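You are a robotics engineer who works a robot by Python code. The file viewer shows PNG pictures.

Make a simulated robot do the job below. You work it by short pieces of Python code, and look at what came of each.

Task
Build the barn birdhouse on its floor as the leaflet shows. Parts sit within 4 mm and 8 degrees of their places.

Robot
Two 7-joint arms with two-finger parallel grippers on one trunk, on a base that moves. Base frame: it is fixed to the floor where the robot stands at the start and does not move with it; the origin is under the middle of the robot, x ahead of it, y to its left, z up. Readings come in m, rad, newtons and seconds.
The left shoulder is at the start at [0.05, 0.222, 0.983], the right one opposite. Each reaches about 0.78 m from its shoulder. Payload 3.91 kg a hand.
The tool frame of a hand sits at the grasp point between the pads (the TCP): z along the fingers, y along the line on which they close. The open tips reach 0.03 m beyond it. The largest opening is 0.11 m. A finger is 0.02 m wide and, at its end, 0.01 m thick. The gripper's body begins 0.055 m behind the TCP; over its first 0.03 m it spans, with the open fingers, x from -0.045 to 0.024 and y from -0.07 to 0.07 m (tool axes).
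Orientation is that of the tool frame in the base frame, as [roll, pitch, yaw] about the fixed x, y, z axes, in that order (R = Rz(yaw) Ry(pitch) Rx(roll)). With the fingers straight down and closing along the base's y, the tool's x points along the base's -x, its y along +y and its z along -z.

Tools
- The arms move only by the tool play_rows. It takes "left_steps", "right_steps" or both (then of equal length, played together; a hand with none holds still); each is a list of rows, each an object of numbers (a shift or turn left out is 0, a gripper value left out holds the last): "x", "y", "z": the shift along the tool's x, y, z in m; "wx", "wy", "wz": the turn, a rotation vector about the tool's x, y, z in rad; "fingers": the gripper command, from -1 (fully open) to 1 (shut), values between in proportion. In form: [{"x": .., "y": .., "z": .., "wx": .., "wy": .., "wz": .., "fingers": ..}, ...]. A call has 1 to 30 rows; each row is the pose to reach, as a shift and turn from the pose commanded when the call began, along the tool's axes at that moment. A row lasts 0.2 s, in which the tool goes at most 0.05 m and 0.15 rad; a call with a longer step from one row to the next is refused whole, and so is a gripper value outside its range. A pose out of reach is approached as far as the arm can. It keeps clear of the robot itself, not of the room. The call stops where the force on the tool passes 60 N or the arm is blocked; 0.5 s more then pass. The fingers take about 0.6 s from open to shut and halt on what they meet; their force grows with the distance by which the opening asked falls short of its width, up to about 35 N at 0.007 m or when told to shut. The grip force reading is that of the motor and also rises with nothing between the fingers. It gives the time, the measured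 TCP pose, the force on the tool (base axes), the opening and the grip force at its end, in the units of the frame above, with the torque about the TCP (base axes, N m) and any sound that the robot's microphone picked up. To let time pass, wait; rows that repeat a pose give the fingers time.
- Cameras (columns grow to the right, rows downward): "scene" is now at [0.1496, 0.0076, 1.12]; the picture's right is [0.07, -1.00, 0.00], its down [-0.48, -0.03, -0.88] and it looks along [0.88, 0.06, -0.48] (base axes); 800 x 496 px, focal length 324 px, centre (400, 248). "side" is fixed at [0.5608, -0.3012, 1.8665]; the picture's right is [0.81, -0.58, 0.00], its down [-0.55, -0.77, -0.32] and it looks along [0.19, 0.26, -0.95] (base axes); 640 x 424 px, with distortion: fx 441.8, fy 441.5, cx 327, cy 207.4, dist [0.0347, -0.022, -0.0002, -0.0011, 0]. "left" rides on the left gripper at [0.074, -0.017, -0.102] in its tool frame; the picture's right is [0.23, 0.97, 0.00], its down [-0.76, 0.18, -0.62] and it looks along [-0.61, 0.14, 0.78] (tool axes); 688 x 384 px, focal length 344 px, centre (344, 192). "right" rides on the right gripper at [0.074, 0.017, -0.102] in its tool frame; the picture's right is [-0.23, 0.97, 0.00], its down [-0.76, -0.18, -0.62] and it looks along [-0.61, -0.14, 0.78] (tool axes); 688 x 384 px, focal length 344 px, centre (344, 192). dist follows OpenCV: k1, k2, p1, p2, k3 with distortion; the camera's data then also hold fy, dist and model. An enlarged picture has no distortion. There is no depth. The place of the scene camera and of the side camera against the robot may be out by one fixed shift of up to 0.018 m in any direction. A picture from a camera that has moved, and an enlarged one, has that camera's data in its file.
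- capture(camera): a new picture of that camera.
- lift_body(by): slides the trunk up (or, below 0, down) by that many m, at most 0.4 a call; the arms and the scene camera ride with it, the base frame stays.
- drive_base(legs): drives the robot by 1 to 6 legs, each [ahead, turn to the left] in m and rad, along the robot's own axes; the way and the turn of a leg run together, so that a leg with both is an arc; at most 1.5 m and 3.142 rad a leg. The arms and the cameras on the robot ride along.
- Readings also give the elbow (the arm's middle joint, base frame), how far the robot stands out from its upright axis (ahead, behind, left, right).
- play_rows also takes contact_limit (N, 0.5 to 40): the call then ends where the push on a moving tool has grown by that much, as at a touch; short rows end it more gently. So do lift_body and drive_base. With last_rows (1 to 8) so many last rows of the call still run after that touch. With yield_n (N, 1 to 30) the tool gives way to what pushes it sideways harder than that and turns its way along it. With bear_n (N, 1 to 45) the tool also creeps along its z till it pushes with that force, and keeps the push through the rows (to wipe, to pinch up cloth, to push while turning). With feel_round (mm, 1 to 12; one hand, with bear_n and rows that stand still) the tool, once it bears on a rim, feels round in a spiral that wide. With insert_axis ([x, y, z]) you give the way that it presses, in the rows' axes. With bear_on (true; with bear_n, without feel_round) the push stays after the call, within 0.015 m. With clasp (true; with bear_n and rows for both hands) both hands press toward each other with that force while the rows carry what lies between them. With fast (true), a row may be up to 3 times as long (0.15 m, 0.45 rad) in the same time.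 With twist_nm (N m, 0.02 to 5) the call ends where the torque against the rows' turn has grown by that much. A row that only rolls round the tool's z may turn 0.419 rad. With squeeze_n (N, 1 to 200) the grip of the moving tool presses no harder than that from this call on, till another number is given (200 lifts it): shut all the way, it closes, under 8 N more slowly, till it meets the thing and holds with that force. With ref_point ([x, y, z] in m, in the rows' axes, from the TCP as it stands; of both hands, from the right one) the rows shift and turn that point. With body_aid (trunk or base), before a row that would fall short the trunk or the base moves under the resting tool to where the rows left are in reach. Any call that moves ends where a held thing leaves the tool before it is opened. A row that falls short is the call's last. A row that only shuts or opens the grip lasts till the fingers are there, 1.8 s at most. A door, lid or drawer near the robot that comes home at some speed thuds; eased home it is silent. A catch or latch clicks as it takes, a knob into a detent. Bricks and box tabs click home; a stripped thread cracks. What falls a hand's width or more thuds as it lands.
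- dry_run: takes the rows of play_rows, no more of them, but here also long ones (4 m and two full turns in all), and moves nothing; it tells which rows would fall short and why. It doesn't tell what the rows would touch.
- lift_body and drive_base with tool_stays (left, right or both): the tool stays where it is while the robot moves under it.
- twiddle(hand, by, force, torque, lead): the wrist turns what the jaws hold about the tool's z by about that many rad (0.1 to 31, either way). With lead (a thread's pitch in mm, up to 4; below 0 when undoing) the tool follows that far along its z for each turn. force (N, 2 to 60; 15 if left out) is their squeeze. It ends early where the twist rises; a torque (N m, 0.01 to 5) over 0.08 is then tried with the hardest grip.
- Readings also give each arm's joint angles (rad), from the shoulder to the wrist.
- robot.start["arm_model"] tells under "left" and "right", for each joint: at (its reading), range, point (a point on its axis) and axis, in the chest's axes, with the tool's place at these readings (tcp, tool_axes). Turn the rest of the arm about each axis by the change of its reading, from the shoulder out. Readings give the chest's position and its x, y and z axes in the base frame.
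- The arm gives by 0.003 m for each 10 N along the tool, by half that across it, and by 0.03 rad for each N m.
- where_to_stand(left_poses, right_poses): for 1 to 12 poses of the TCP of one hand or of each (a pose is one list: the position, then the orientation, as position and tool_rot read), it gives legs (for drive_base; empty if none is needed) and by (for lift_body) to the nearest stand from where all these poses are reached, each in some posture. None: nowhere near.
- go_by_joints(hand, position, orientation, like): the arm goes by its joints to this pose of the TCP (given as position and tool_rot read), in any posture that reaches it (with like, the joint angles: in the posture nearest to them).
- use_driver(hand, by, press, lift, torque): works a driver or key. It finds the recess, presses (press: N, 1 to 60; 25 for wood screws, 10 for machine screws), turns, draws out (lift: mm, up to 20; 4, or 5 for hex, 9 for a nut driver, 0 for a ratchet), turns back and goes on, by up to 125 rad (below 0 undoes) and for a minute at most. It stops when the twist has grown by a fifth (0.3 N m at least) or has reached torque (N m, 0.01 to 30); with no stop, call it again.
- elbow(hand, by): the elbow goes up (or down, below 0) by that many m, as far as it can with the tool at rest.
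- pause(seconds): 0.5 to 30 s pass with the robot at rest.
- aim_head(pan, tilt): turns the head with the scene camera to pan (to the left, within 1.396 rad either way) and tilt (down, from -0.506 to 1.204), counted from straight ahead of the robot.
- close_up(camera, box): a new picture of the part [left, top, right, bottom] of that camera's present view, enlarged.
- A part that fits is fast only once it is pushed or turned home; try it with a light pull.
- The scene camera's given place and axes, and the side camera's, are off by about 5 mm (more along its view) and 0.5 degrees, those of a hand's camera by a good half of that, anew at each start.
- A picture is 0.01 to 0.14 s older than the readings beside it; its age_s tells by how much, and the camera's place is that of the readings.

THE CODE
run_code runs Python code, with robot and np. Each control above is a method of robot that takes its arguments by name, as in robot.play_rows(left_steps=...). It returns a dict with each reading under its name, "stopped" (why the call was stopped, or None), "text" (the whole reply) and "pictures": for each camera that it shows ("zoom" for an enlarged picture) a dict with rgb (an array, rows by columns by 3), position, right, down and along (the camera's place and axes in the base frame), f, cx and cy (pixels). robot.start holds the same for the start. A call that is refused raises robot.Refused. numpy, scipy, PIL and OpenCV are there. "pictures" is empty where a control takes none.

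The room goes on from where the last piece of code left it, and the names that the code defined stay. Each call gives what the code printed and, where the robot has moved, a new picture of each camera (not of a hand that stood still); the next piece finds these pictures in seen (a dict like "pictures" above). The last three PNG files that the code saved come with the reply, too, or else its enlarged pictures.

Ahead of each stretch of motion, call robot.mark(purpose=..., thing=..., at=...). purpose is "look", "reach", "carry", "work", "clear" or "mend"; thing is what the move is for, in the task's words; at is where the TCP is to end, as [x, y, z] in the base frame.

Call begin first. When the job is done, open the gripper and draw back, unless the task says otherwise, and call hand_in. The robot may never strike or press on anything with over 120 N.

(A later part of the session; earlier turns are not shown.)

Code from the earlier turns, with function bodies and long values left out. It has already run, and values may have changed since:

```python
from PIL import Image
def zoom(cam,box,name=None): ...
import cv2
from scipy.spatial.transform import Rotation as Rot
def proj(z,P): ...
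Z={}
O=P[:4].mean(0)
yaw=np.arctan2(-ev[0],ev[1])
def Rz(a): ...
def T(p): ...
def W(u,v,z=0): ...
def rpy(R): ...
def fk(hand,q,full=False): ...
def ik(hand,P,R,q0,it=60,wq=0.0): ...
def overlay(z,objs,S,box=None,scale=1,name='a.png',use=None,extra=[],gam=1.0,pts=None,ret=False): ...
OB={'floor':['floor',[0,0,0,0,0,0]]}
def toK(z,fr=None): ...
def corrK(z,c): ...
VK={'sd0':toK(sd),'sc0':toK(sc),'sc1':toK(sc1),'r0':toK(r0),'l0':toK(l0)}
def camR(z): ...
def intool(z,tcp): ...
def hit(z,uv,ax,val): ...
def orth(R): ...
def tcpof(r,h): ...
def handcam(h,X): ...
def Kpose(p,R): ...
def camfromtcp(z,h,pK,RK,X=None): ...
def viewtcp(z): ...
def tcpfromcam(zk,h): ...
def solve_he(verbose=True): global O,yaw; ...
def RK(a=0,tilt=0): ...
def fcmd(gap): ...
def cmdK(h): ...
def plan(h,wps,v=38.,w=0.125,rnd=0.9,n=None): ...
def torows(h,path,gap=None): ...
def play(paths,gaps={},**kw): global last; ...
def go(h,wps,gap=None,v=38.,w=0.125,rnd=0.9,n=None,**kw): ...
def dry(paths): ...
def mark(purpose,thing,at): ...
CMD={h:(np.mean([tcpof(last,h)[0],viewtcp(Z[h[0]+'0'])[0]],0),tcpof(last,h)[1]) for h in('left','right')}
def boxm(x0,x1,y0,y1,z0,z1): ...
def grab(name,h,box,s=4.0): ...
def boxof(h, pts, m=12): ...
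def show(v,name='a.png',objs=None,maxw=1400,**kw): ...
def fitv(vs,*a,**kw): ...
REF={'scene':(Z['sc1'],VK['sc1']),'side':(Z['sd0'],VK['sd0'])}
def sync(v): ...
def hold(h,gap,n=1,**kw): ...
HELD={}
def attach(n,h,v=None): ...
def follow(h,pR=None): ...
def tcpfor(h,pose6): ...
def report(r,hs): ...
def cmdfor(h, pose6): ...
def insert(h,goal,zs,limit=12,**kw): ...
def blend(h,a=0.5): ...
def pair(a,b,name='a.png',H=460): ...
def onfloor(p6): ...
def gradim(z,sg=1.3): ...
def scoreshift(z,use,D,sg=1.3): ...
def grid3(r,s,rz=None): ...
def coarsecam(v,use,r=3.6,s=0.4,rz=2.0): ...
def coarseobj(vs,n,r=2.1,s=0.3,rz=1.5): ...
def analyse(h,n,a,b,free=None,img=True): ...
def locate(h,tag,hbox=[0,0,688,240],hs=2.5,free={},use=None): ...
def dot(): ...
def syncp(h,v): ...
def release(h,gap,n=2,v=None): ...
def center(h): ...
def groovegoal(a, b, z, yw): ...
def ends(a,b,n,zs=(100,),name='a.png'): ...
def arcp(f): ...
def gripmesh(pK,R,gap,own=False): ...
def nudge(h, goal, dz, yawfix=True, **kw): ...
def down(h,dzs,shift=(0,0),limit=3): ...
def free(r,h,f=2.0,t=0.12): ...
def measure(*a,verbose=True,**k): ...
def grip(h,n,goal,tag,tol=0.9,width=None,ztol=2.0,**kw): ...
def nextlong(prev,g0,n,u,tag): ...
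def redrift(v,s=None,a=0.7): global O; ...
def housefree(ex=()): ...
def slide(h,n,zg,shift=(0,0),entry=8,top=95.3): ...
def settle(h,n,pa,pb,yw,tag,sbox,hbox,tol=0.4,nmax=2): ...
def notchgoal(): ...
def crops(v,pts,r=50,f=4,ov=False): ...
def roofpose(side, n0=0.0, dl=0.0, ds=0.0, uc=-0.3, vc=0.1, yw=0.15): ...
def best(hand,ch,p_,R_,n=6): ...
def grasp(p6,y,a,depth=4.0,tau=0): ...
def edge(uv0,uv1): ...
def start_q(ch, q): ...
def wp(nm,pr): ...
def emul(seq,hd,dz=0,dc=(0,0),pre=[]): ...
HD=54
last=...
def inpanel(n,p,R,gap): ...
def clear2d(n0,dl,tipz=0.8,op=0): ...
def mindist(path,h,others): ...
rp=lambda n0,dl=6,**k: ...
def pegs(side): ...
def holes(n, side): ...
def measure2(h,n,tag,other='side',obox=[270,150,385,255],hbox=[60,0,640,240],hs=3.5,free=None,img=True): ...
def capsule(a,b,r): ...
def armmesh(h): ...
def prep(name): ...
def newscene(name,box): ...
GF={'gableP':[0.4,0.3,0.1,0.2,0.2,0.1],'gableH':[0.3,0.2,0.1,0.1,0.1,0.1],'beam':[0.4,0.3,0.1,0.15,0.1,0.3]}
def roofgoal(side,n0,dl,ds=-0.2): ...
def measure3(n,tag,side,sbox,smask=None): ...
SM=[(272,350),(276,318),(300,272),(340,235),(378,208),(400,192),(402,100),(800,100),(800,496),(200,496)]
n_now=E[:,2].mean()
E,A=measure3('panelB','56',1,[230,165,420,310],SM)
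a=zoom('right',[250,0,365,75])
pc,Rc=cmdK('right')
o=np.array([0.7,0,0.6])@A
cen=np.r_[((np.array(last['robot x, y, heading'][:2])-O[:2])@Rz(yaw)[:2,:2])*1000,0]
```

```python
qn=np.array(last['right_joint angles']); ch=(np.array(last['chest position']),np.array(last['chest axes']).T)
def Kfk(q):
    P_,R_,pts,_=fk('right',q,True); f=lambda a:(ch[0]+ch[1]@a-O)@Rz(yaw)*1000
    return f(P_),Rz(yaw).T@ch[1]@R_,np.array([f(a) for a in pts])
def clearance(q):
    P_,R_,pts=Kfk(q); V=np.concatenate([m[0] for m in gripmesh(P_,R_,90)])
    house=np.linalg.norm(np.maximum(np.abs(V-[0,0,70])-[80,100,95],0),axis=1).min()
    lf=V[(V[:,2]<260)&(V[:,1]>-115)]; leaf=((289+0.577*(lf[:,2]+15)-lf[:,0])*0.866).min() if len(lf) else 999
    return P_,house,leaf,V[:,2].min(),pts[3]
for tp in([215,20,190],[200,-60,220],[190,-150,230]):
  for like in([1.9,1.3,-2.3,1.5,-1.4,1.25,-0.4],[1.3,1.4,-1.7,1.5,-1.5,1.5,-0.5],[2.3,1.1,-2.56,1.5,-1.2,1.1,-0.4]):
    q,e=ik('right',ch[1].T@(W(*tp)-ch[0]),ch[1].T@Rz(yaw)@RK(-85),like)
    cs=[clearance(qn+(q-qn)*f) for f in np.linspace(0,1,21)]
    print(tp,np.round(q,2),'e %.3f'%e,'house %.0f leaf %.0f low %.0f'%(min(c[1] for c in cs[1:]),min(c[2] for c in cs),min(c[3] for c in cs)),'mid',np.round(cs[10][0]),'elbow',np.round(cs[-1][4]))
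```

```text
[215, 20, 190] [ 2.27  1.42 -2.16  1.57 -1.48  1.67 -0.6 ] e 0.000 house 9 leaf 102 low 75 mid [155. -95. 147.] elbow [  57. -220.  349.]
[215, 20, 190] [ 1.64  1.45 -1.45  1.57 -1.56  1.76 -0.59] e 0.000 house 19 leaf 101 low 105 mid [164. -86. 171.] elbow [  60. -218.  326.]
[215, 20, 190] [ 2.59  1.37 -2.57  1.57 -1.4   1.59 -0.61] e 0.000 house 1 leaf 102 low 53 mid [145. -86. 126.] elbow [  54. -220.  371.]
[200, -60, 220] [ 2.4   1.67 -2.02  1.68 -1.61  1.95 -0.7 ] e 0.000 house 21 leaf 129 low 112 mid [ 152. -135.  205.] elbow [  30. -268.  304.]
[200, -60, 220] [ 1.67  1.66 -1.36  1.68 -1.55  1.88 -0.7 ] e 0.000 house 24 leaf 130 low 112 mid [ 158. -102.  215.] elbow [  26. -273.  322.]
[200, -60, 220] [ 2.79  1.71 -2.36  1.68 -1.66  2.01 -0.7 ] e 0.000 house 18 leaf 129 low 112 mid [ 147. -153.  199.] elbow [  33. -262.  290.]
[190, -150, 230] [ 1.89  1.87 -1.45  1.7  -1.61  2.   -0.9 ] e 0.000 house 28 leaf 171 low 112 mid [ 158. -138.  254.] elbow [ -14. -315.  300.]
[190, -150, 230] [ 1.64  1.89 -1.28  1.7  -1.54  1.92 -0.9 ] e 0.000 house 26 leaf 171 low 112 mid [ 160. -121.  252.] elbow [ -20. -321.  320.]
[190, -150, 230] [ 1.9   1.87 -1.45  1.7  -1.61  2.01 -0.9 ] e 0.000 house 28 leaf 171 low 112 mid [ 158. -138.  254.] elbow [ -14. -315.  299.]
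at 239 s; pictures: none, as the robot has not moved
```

```python
gA=grasp(OB['panelA'][1],30,-90,depth=2.9)
mark('reach','near roof panel',gA[0])
pa=plan('right',[(np.array([212,-10,225.]),gA[1])],v=30,rnd=0.9); dry({'right':pa})
r=play({'right':pa},{'right':91})
qn=np.array(last['right_joint angles']); ch=(np.array(last['chest position']),np.array(last['chest axes']).T)
for tp in([220,30,130],[218,25,160]):
  for like in([1.3,1.4,-1.7,1.5,-1.5,1.5,-0.5],[1.0,1.4,-1.2,1.5,-1.5,1.5,-0.5],[1.8,1.3,-2.1,1.5,-1.4,1.3,-0.4]):
    q,e=ik('right',ch[1].T@(W(*tp)-ch[0]),ch[1].T@Rz(yaw)@gA[1],like)
    cs=[clearance(qn+(q-qn)*f) for f in np.linspace(0,1,21)]
    print(tp,np.round(q,2),'e %.3f'%e,'house %.0f leaf %.0f low %.0f'%(min(c[1] for c in cs[1:]),min(c[2] for c in cs),min(c[3] for c in cs)),'mid',np.round(cs[10][0]),'elbow',np.round(cs[-1][4]))
```

```text
every row is in reach
right t 240.6 K [211.1 -10.7 224. ] off cmd [-0.9 -0.7 -1. ] [-0.26  0.3   0.22] F [0.6 0.6 0. ] T [-0.02  0.   -0.03] gap 0.0908 0.0 q [-0.09  2.1  -0.14  1.58 -1.03  1.36 -0.78]
[220, 30, 130] [ 1.54  1.43 -1.53  1.55 -1.58  1.58 -0.59] e 0.000 house 68 leaf 66 low 81 mid [217. -72. 146.] elbow [  63. -212.  318.]
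[220, 30, 130] [ 1.17  1.41 -1.1   1.55 -1.63  1.64 -0.59] e 0.000 house 69 leaf 67 low 92 mid [221. -63. 158.] elbow [  63. -211.  302.]
[220, 30, 130] [ 1.99  1.41 -2.05  1.55 -1.51  1.51 -0.59] e 0.000 house 59 leaf 67 low 62 mid [209. -74. 126.] elbow [  63. -211.  337.]
[218, 25, 160] [ 1.6   1.44 -1.5   1.56 -1.57  1.67 -0.59] e 0.000 house 68 leaf 80 low 103 mid [215. -72. 160.] elbow [  61. -216.  322.]
[218, 25, 160] [ 1.22  1.42 -1.07  1.56 -1.62  1.73 -0.59] e 0.000 house 73 leaf 81 low 116 mid [218. -62. 172.] elbow [  62. -214.  307.]
[218, 25, 160] [ 2.06  1.43 -2.02  1.56 -1.5   1.6  -0.59] e 0.000 house 58 leaf 80 low 83 mid [207. -75. 140.] elbow [  60. -216.  339.]
at 241 s; pictures: scene, right, side
```

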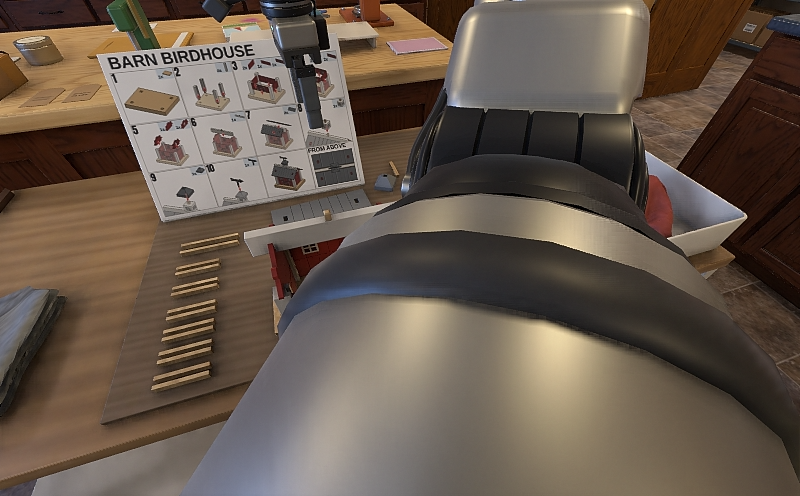

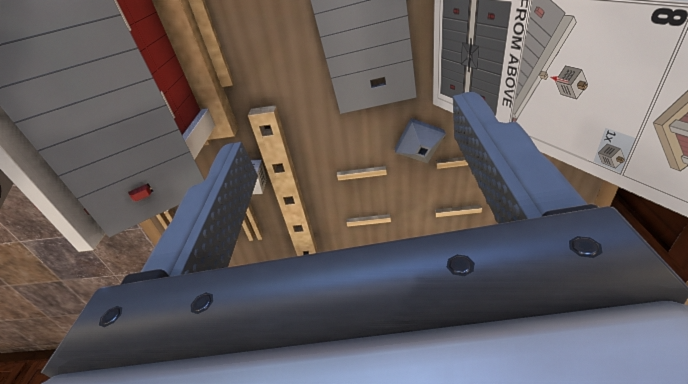

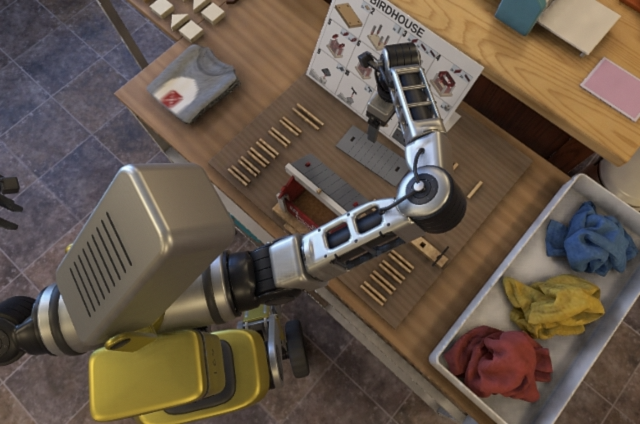

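```python
tp=np.array([220.5,34,120.])
r=robot.go_by_joints(hand='right',position=[float(x) for x in W(*tp)],orientation=[float(x) for x in rpy(Rz(yaw)@gA[1])],like=[1.54,1.43,-1.53,1.55,-1.58,1.56,-0.59]); last=r
CMD['right']=(W(*tp),Rz(yaw)@gA[1]); report(r,['right'])
locate('right','58',hbox=[60,0,640,240],hs=3.0,free={'panelA':[0.7,0.7,0.2,0.4,0,0]}); syncp('right','r58')
d=30; gA=grasp(OB['panelA'][1],d,-90,depth=2.9)
s1=[gA,(gA[0]+[0,0,60],gA[1]),(gA[0]+[-20,-30,190],gA[1])]
for h2,dc,up in((0,(0,0),0),(0,(-50,0),0),(0,(0,0),100),(18,(0,0),130),(10,(0,0),60)):
    s2=[(np.array([-20,-250,240.]),RK(-110)),grasp(roofpose(-1,70,0),d,-90),grasp(roofpose(-1,35,7),d,-90),grasp(roofpose(-1,4,7),d,-90)]
    print(d,h2,dc,up,end=' '); dry({'right':s1+emul(s2,h2-HD,up,dc)})
dot()
```

```text
right t 244.4 K [220.8  34.7 121.3] off cmd [0.3 0.7 1.3] [0.22 0.17 0.04] F [-0.8  0.1  0.8] T [0.01 0.04 0.02] gap 0.0908 0.2 q [ 1.3   1.41 -1.32  1.54 -1.61  1.56 -0.59]
r58 171 med|r| 0.29; 
panelA   [223.76   5.41 -20.4    4.81   0.     0.  ] +- [0.18 0.26 0.18 0.1 ]
coarse [-0.4  0.4  0.8] tcp seen [220.29  34.49 121.34] read [220.74  33.95 120.7 ] rot err [0.11 0.17 0.04]
30 0 (0, 0) 0 every row is in reach
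30 0 (-50, 0) 0 every row is in reach
30 0 (0, 0) 100 every row is in reach
30 18 (0, 0) 130 right hand would fall short: row 5 (row 5: joint 4 at its end (1 is at the shoulder); short by 0.159 m and 0.384 rad; another posture of the arm reaches the last pose; with body_aid the robot looks for a place from which the rows are in reach)
30 10 (0, 0) 60 every row is in reach
at 244 s; pictures: scene, right, side, a.png
```

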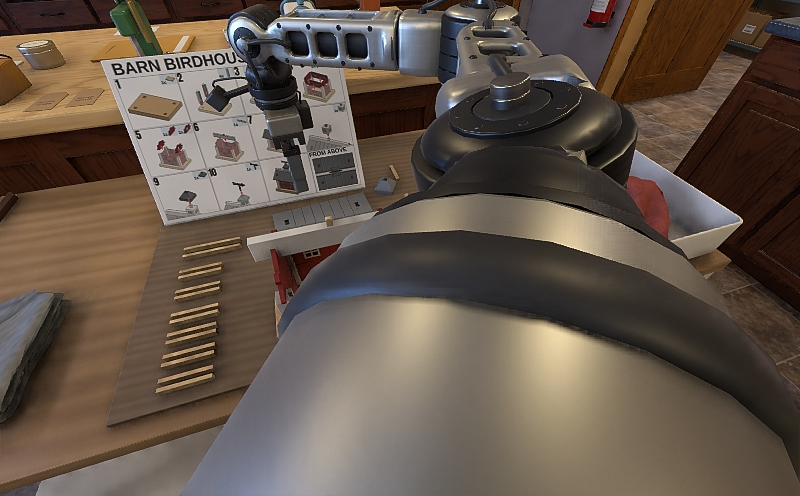

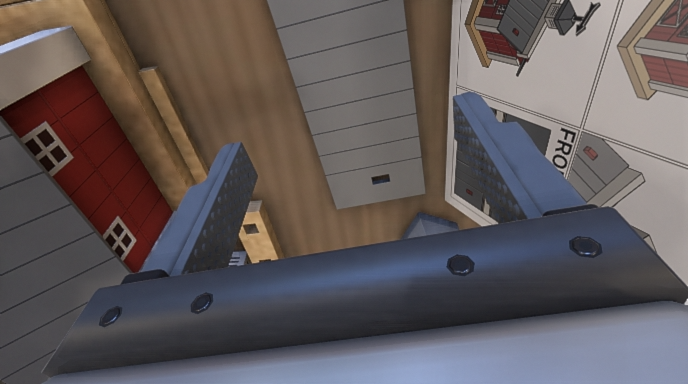

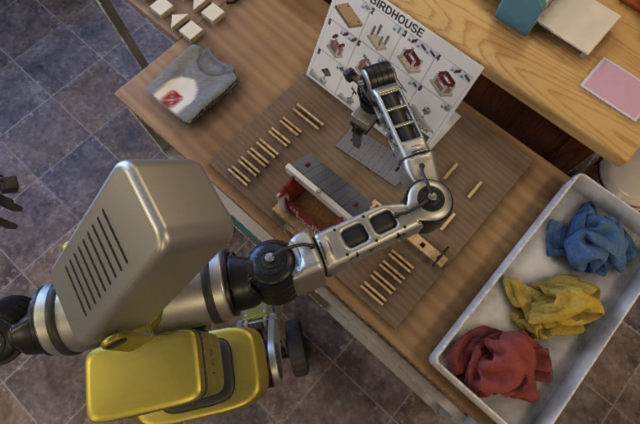

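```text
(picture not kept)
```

```python
import inspect
names=['RK','cmdK','plan','play','go','hold','dry','emul','mark','release','blend','syncp','redrift','locate','grip','center','attach','follow','tcpfor','cmdfor','measure','measure2','measure3','nudge','down','free','insert','slide','housefree','roofpose','roofgoal','pegs','holes','grasp','inpanel','mindist','grab','coarsecam','coarseobj','fitv','prep','show','pair','ends','crops','zoom','dot','newscene','fk','ik','simpath','best','chest_of']
print(gA[0],np.round(gA[1],3)); print(cmdK('right'))
p,R=locate('right','A1',hbox=[0,0,688,384],hs=2.0,free={'panelA':[0.5,0.5,0.05,0.3,0.05,0.05]})
print(OB['panelA'])
show(VK['rA1'] if False else 'rA1')
```

```text
[221.2432  35.3073  11.0023] [[-0.084  0.996  0.   ]
 [ 0.996  0.084  0.   ]
 [ 0.     0.    -1.   ]]
(array([220.286 ,  34.4864, 121.3449]), array([[-0.0834,  0.9965, -0.003 ],
       [ 0.9965,  0.0834,  0.0019],
       [ 0.0021, -0.0028, -1.    ]]))
rA1 167 med|r| 0.25; 
panelA   [223.67   5.45 -20.4    4.82   0.     0.  ] +- [0.24 0.32 0.05 0.14 0.05 0.05]
coarse [-0.4  0.8  0.8] tcp seen [220.18  34.56 121.34] read [220.74  33.95 120.7 ] rot err [-0.01 -0.    0.01]
['panel', array([223.668 ,   5.4465, -20.3971,   4.8151,   0.0008,   0.0005])]
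at 244 s; pictures: a.png
```

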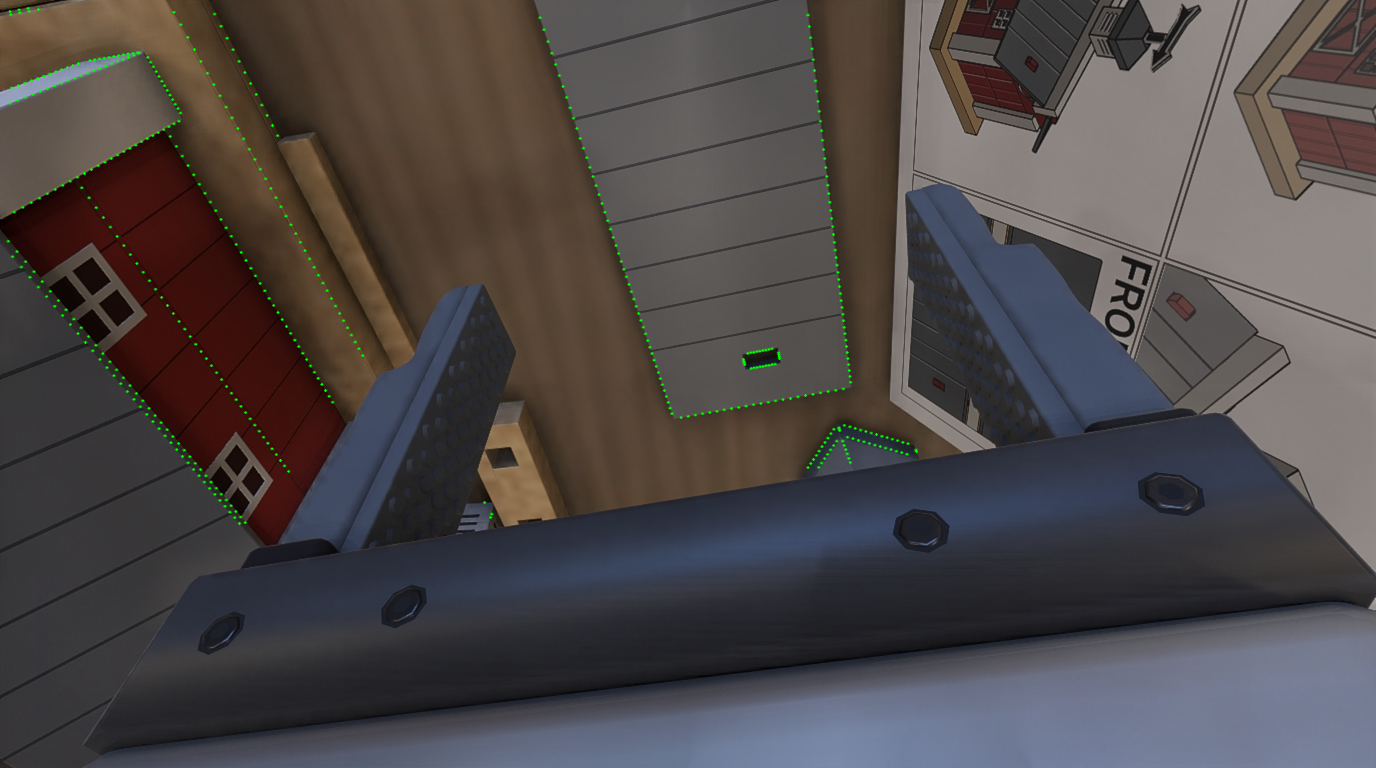

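```python
gA=grasp(OB['panelA'][1],30,-90,depth=2.9)
mark('reach','near roof panel',gA[0])
r=go('right',[(gA[0]+[0,0,7],gA[1])])
p,R=locate('right','A2',hbox=[0,0,688,300],hs=2.0,free={'panelA':[0.5,0.5,0.05,0.3,0.05,0.05]})
print(gA[0]); inpanel('panelA',p,R,90.8)
show('rA2')
```

```text
right t 245.6 K [220.5  34.4  17.2] off cmd [-0.7 -0.9 -0.8] [-0.39 -0.12 -0.03] F [ 0.1 -0.3 -0.4] T [ 0.03  0.01 -0.03] gap 0.0908 0.0 q [ 1.1   1.34 -1.4   1.46 -1.65  1.28 -0.59]
rA2 56 med|r| 0.33; 
panelA   [223.34   5.42 -20.39   4.76   0.     0.  ] +- [0.34 0.45 0.05 0.14 0.05 0.05]
coarse [-1.2  0.   0. ] tcp seen [219.4   34.89  16.16] read [221.06  34.81  16.49] rot err [-0.41 -0.1  -0.05]
[221.1501  35.3402  11.0034]
finger -1 tip corners in panel frame [[-46.8, 39.1, 7.1], [-46.8, 19.9, 7.3]] low z -13.3
finger 1 tip corners in panel frame [[44.0, 39.1, 7.2], [44.0, 19.9, 7.4]] low z -13.1
at 246 s; pictures: scene, right, side, a.png
```

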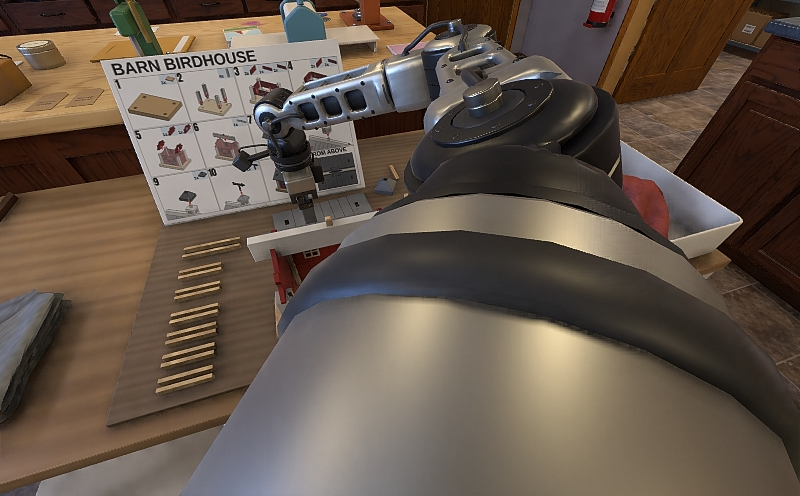

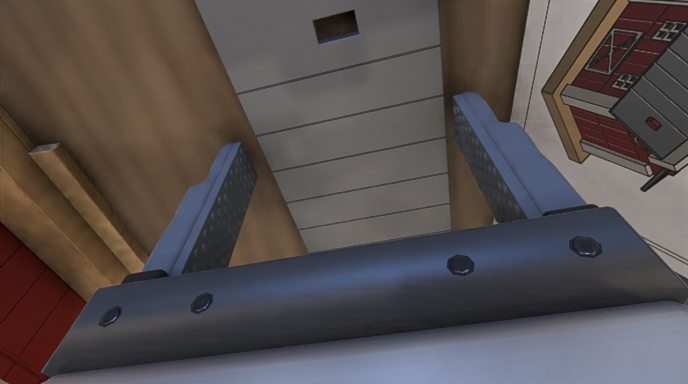

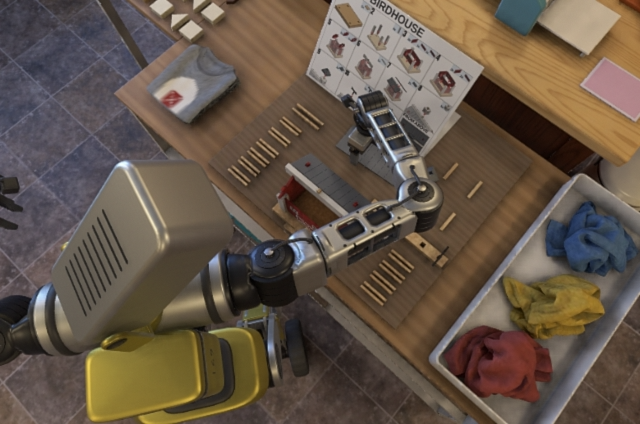

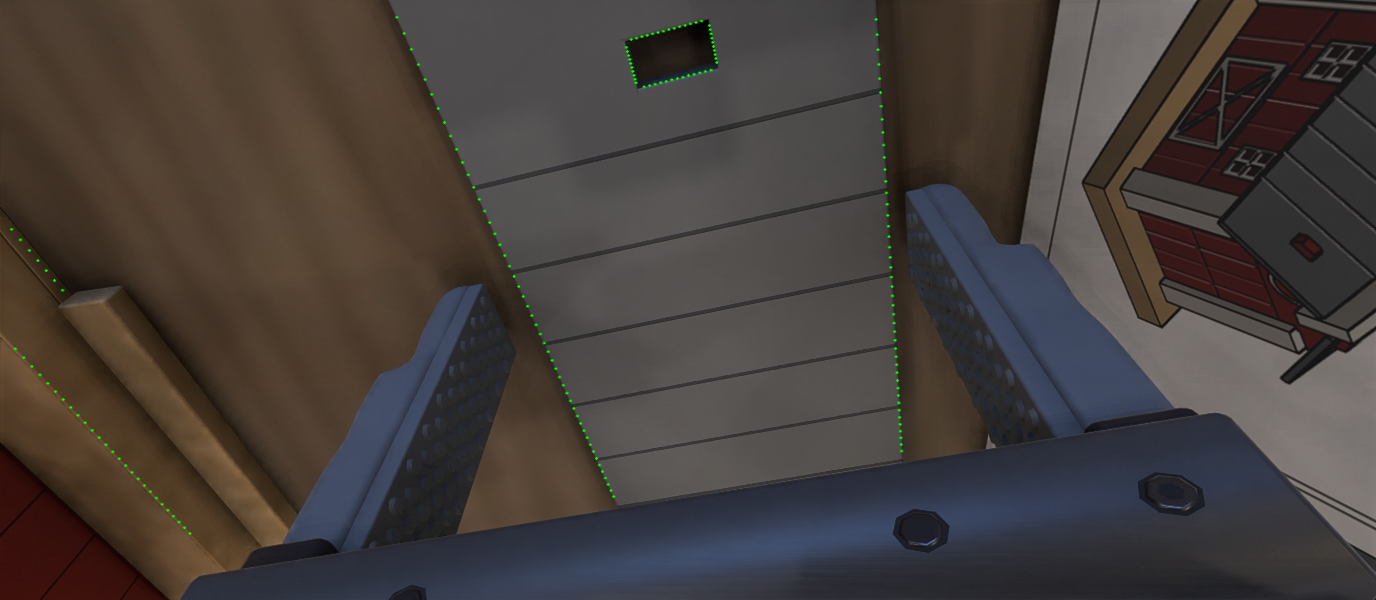

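```python
pc,Rc=cmdK('right')
Rc2=Rot.from_rotvec(np.radians([0.3,0.05,0])).as_matrix()@Rc
r=play({'right':[(pc+[1.3,0.2,-3],Rc2),(pc+[1.3,0.2,-5.8],Rc2)]},contact_limit=2.5)
p,R=locate('right','A3',hbox=[0,0,688,300],hs=2.0)
inpanel('panelA',p,R,90.8); dot()
```

```text
right t 246.3 K [221.6  34.8  11.7] off cmd [-0.9 -0.7 -0.5] [ 0.07 -0.4   0.03] F [-0.8  1.6  0.9] T [-0.03  0.05 -0.02] gap 0.0908 0.1 q [ 1.09  1.34 -1.4   1.45 -1.65  1.25 -0.6 ]
rA3 54 med|r| 0.15; 
coarse [-1.2  0.   0.4] tcp seen [220.29  35.03  11.02] read [221.51  34.97  11.23] rot err [ 0.05 -0.43 -0.01]
finger -1 tip corners in panel frame [[-45.8, 39.5, 1.8], [-45.8, 20.3, 1.7]] low z -18.6
finger 1 tip corners in panel frame [[45.0, 39.6, 2.5], [45.0, 20.4, 2.4]] low z -17.8
at 246 s; pictures: scene, right, side, a.png
```

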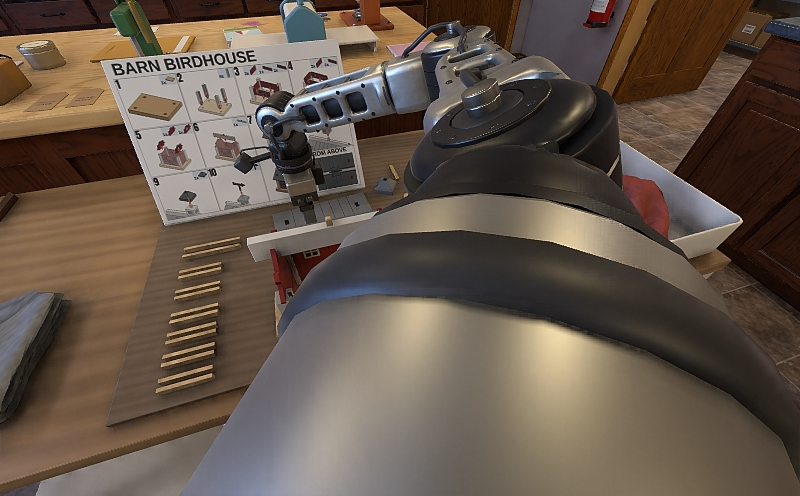

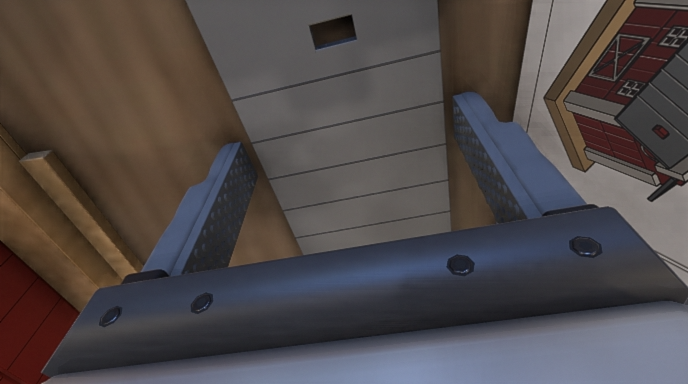

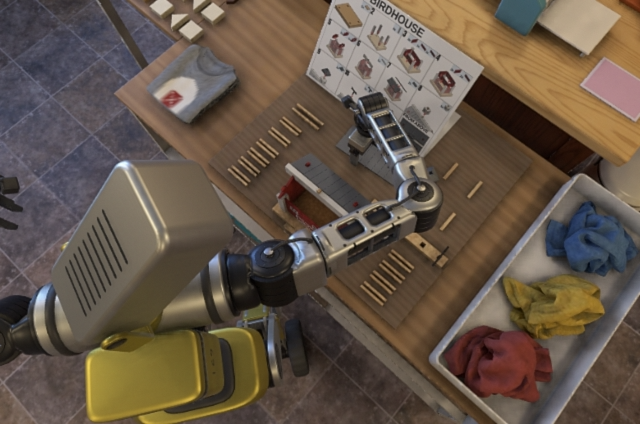

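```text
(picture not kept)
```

```python
CMD['right']=(CMD['right'][0],CMD['right'][1])
r=hold('right',0)
print(last['right_finger_gap'])
p,R=locate('right','A4',hbox=[0,0,688,300],hs=2.0,free={'panelA':[0.5,0.5,0.05,0.3,0.05,0.05]})
attach('panelA','right','rA4'); show('rA4')
```

```text
right t 247.3 K [222.   34.5  11.4] off cmd [-0.4 -1.  -0.8] [-0.12 -0.13 -0.09] F [-0.   0.3  3.4] T [0.01 0.14 0.01] gap 0.0806 34.9 q [ 1.09  1.33 -1.4   1.44 -1.64  1.26 -0.61]
0.0806
rA4 51 med|r| 0.57; 
panelA   [223.08   5.43 -20.39   4.9    0.01   0.  ] +- [0.39 0.45 0.05 0.16 0.05 0.05]
coarse [-0.8  0.8  0.4] tcp seen [220.85  35.45  11.25] read [222.1   34.68  11.12] rot err [-0.14 -0.11 -0.07]
in hand [-30.19  -0.29  31.55] [[0.003, 1.0, 0.003], [1.0, -0.003, 0.001], [0.001, 0.003, -1.0]]
at 247 s; pictures: scene, right, side, a.png
```

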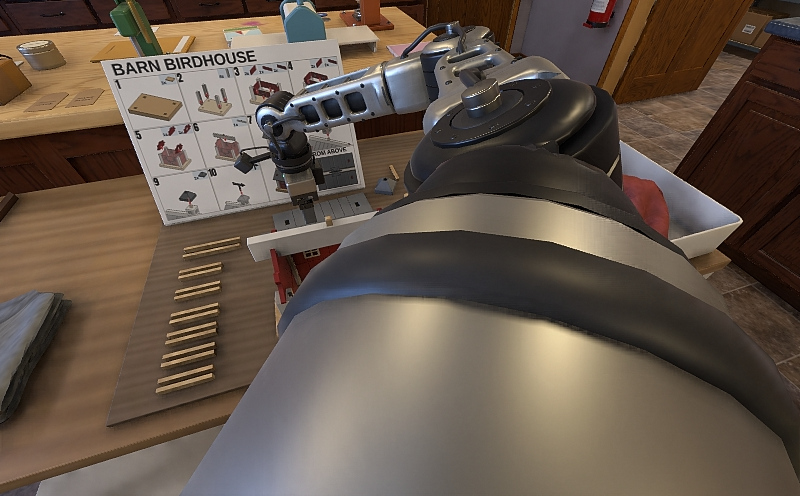

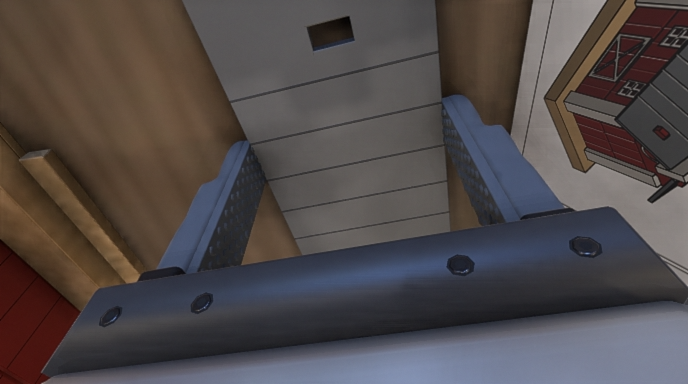

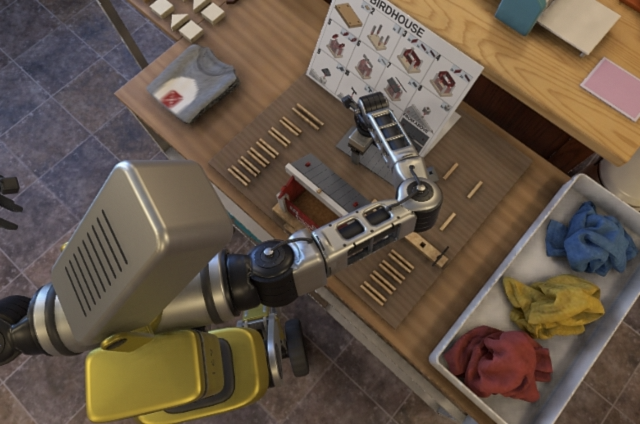

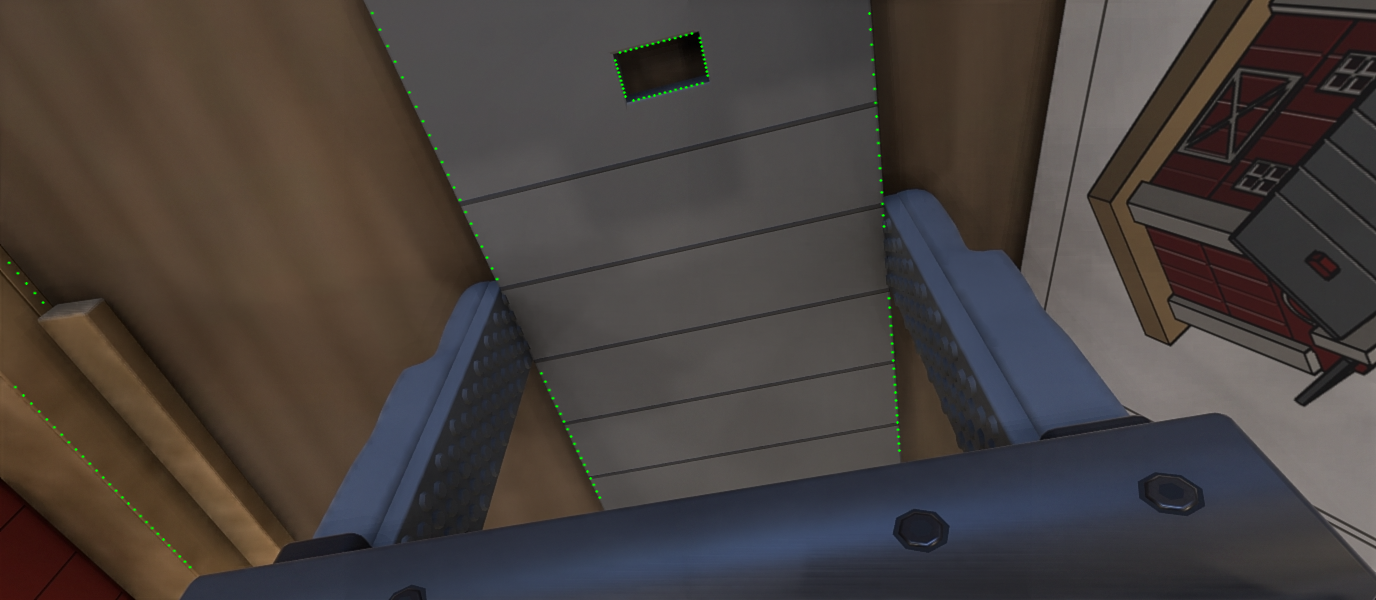

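```python
pc,Rc=cmdK('right')
wps=[(pc+[0,0,12],Rc),(pc+[0,0,60],Rc),(pc+[-20,-30,190],Rc)]
path=plan('right',wps,v=30); print(len(path)); print(dry({'right':path}))
```

```text
8
every row is in reach
None
at 247 s; pictures: scene, side
```

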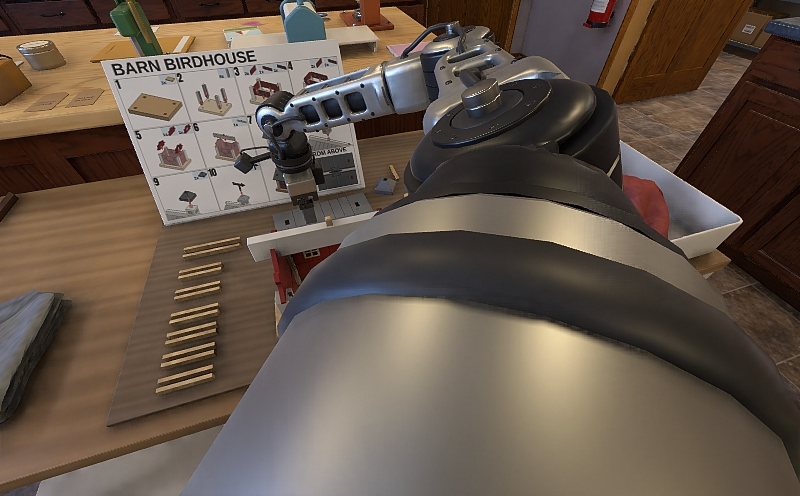

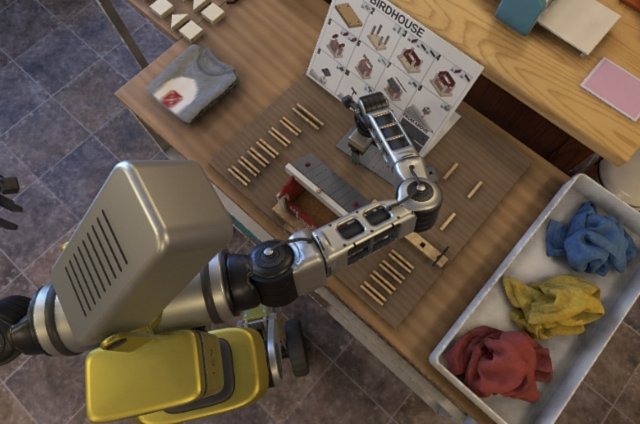

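```python
gf=tcpfor('right',roofpose(-1,6,7.2))[0]
mark('carry','near roof panel',gf)
r=play({'right':path})
grab('rA5','right',[0,0,688,300],2.0); follow('right',tcpfromcam(VK['rA5'],'right')); prep('rA5'); show('rA5')
```

```text
right t 249.4 K [201.8   6.1 201.6] off cmd [-0.7  0.6 -0.6] [-0.12 -0.13 -0.09] F [ 0.6 -0.1 -0.5] T [ 0.05 -0.02  0.  ] gap 0.0806 35.3 q [ 1.36  1.5  -1.14  1.65 -1.57  1.78 -0.57]
at 249 s; pictures: scene, right, side, a.png
```

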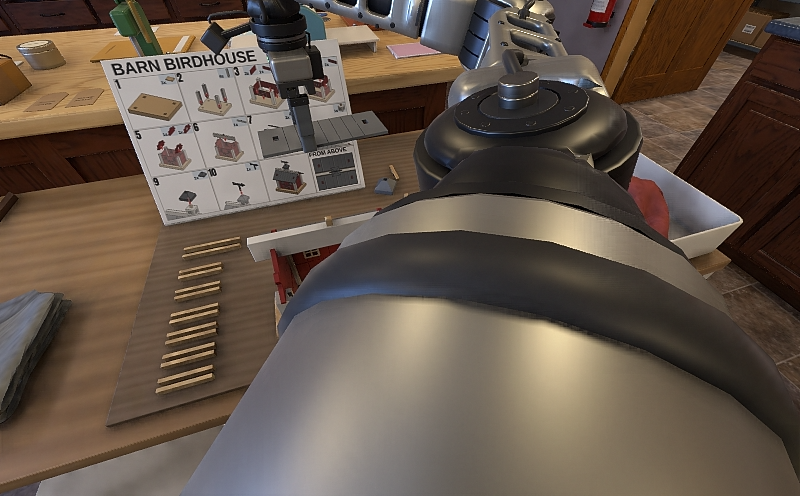

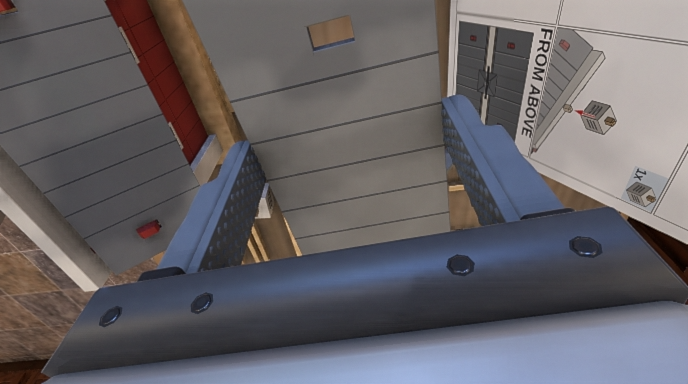

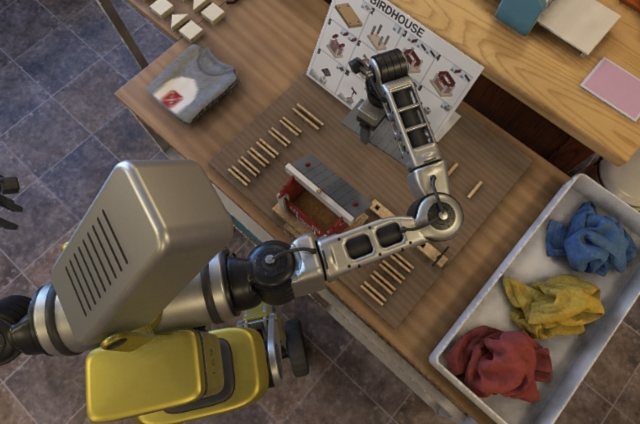

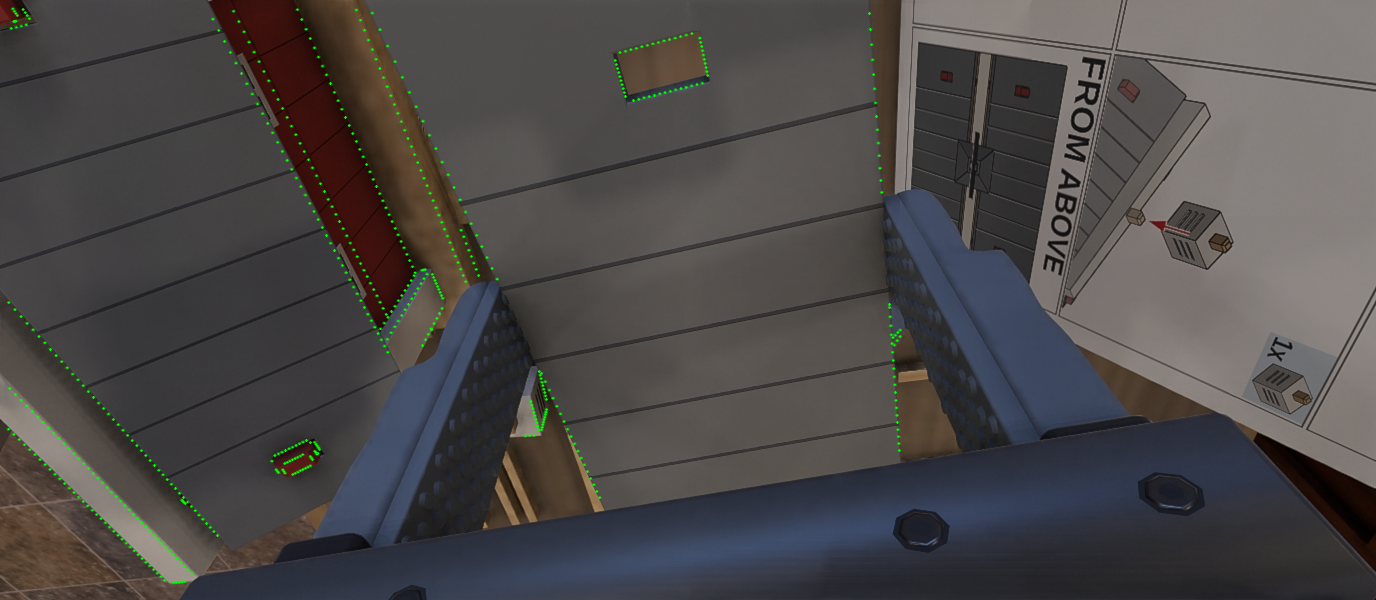

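```python
center('right')
seq=[(np.array([-20,-250,240.]),RK(-110)),tcpfor('right',roofpose(-1,70,0)),tcpfor('right',roofpose(-1,35,7)),tcpfor('right',roofgoal(-1,18,7.2)),tcpfor('right',roofgoal(-1,4,7.2))]
for p_,R_ in seq: print(np.round(p_,1),np.round(R_[:,2],2))
pe,Re=seq[-1]; seq2=seq+[(pe-Re[:,2]*45,Re)]
for dz in(0,):
    dry({'right':emul(seq2,-54,dz)})
print(cen, last['robot x, y, heading'] if 'robot x, y, heading' in last else [k for k in last])
```

```text
[ -20. -250.  240.] [ 0.  0. -1.]
[-100.    29.9  196.6] [ 0.57  0.   -0.82]
[-82.6  30.  165.1] [ 0.67  0.   -0.74]
[-73.9  30.  151.1] [ 0.67  0.01 -0.74]
[-65.8  30.1 139.7] [ 0.67  0.01 -0.74]
every row is in reach
[-416.6046   -1.714     0.    ] [0.3493, -0.0952, 1.149]
at 249 s; pictures: scene, side
```

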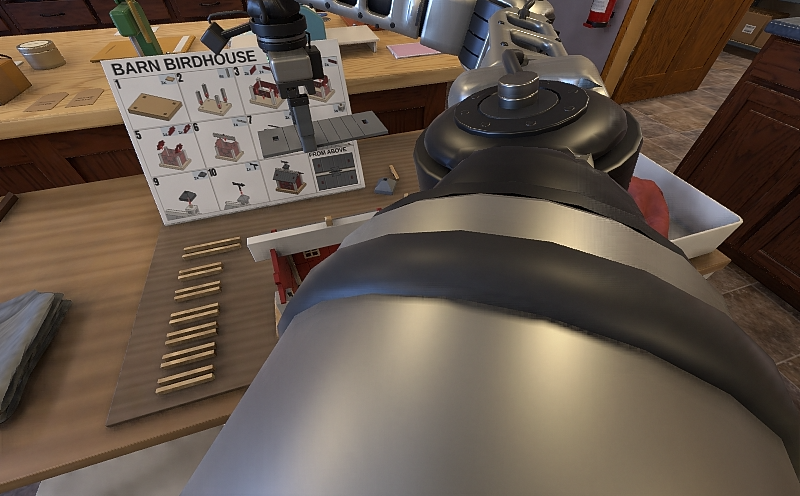

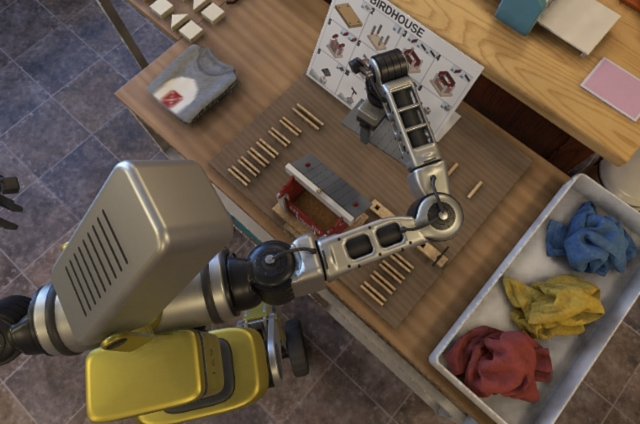

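```python
r=robot.drive_base(legs=[[0,-0.936]]); last=r; print(r['stopped'],r['robot x, y, heading'],r['right_finger_gap'],r['chest position'])
for h_ in('left','right'): CMD[h_]=tcpof(last,h_)
HD=np.degrees(r['robot x, y, heading'][2]-yaw); cen=np.r_[T(np.r_[r['robot x, y, heading'][:2],0])[:2],0] if True else cen
print(HD,cen,cmdK('right'),cmdK('left')[0])
```

```text
None [0.3488, -0.0928, 0.226] 0.0806 [0.347, -0.0945, 1.0962]
0.7638245792049531 [-416.6    0.7    0. ] (array([ -42.8672, -493.8866,  200.634 ]), array([[ 0.7509,  0.6604,  0.0061],
       [ 0.6604, -0.7509,  0.0006],
       [ 0.005 ,  0.0036, -1.    ]])) [-133.9586  276.2913  259.434 ]
at 252 s; pictures: scene, right, left, side
```

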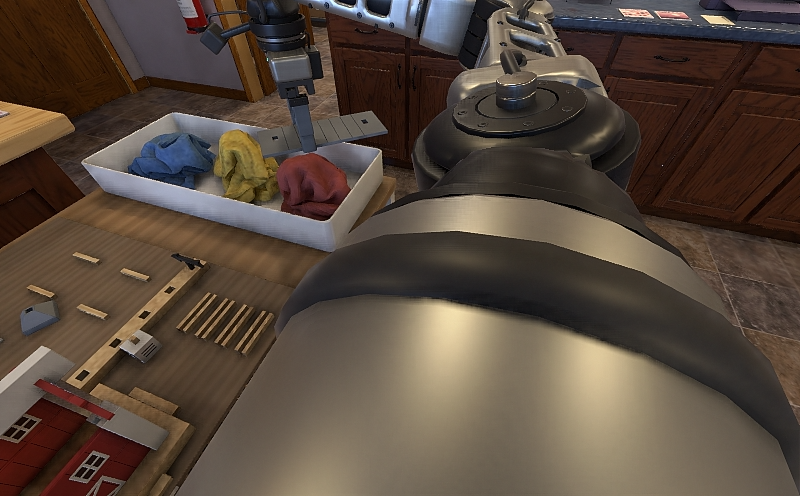

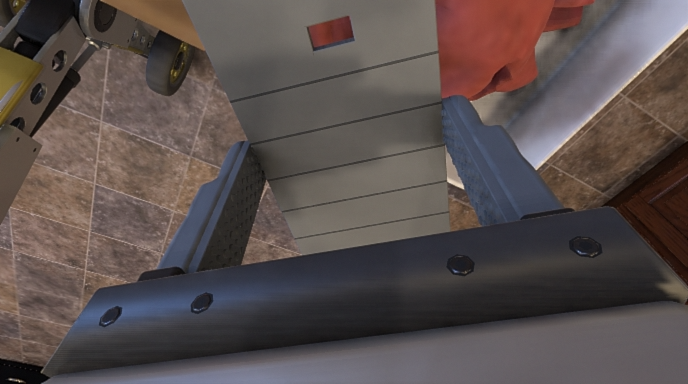

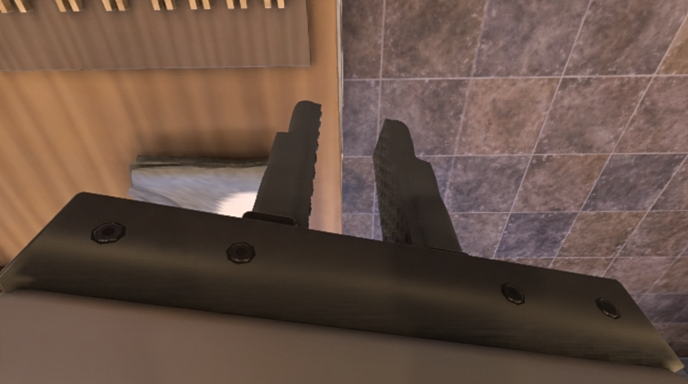

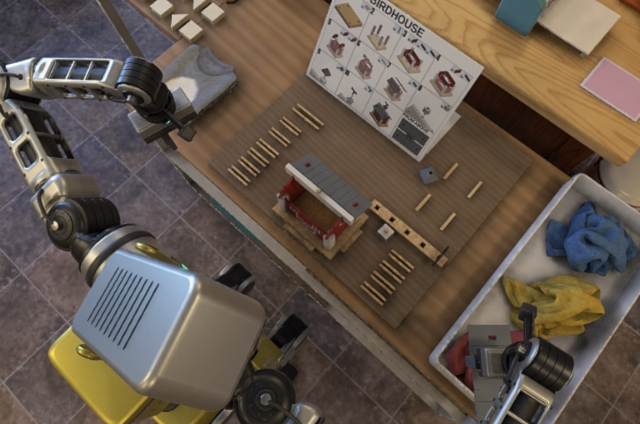

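```python
r=robot.aim_head(pan=0,tilt=0.87); last=r
follow('right')
pic=robot.capture(camera='scene')['pictures']['scene']; k=toK(pic)
pts=np.array([[u,v,z] for u in(-80,80) for v in(-110,110) for z in(-15,170)],float)
uv=proj(k,pts); print(uv.min(0),uv.max(0),k['position'])
print(REF['scene'][0].get('box'))
for n_ in('s48','sc1'): print(n_,Z[n_].get('box'),Z[n_]['position'],VK[n_]['position'])
```

```text
[295.0596 162.5947] [510.533  336.4151] [-287.0979    0.6033  428.234 ]
None
s48 None [ 0.4758 -0.0676  1.1869] [-299.1485   -5.1554  420.0163]
sc1 None [ 0.4758 -0.0676  1.1825] [-299.98     -5.2665  415.266 ]
at 254 s; pictures: scene, side
```

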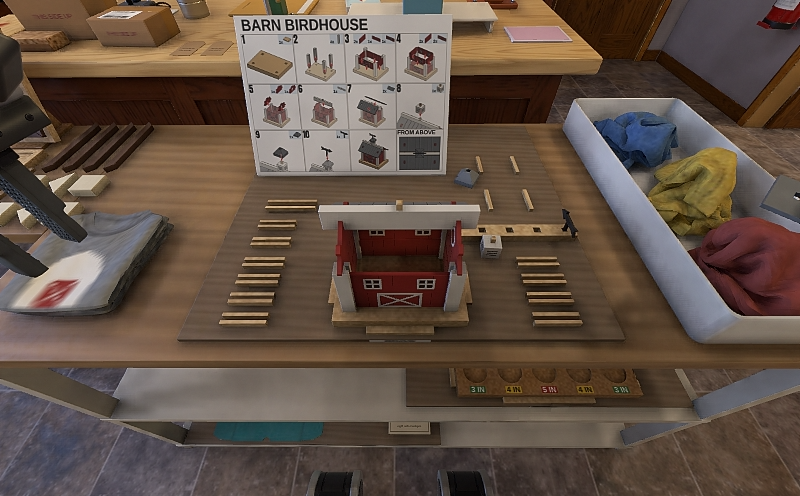

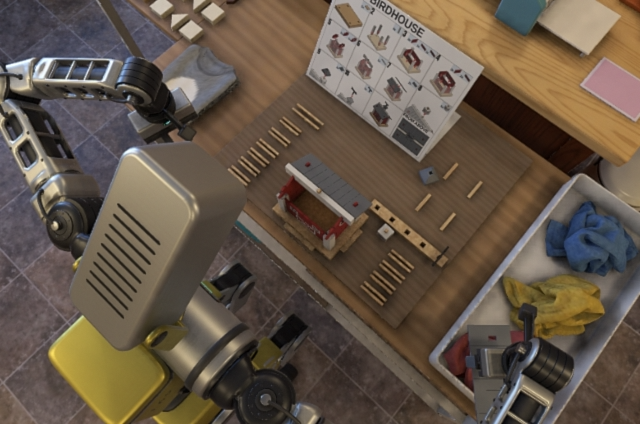

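```python
REF['scene']=(Z['sc1'],VK['sc1'])
newscene('sF0',[300,185,500,340])
st=[k_ for k_ in OB if k_!='panelA']
print(coarsecam('sF0',st,6.0,0.6,4.0)); print(coarsecam('sF0',st,1.5,0.3,1.0))
fitv(['sF0'],rads=(8,6,4,3),camsig=(2,4),use=st)
grab('dF0','side',[270,150,385,265],6.0)
print(GF)
bak={k_:OB[k_][1].copy() for k_ in OB}
fitv(['sF0','dF0'],dict(GF,beam=[0.5,0.5,0.3,0.3,0.3,0.5],panelB=[0.7,0.7,0.5,0.3,0.3,0.5]),freecam=['sF0'],rads=(5,4,3,2),camsig=(1,1.5))
print(VK['sF0']['position'],pegs(-1))
REF['scene']=(Z['sF0'],VK['sF0'])
show('sF0')
```

```text
mount corr [ 3.8997  9.5917 -8.5278]
[ 0.6  0.  -0.2]
[-0.  -0.   0.1]
sF0 717 med|r| 0.46; 
{'gableP': [0.4, 0.3, 0.1, 0.2, 0.2, 0.1], 'gableH': [0.3, 0.2, 0.1, 0.1, 0.1, 0.1], 'beam': [0.4, 0.3, 0.1, 0.15, 0.1, 0.3]}
sF0 705 med|r| 0.33; dF0 454 med|r| 0.41; 
gableP   [-1.69 75.14 83.47 89.78 -0.21  0.03] +- [0.16 0.13 0.1  0.12 0.16 0.09]
gableH   [ -1.19 -75.    83.38  90.1   -0.02   0.  ] +- [0.15 0.09 0.09 0.08 0.09 0.09]
beam     [ -1.97   0.23 121.97   0.12   0.07   0.18] +- [0.14 0.12 0.16 0.1  0.12 0.22]
panelB   [  40.01   -0.18  113.3  -179.82   -0.03   34.93] +- [0.19 0.15 0.31 0.16 0.1  0.2 ]
[-299.8645   -3.239   428.1819] [[-39.2687  75.4048 115.9335]
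 [-38.7858 -75.0586 115.8285]]
at 254 s; pictures: a.png
```

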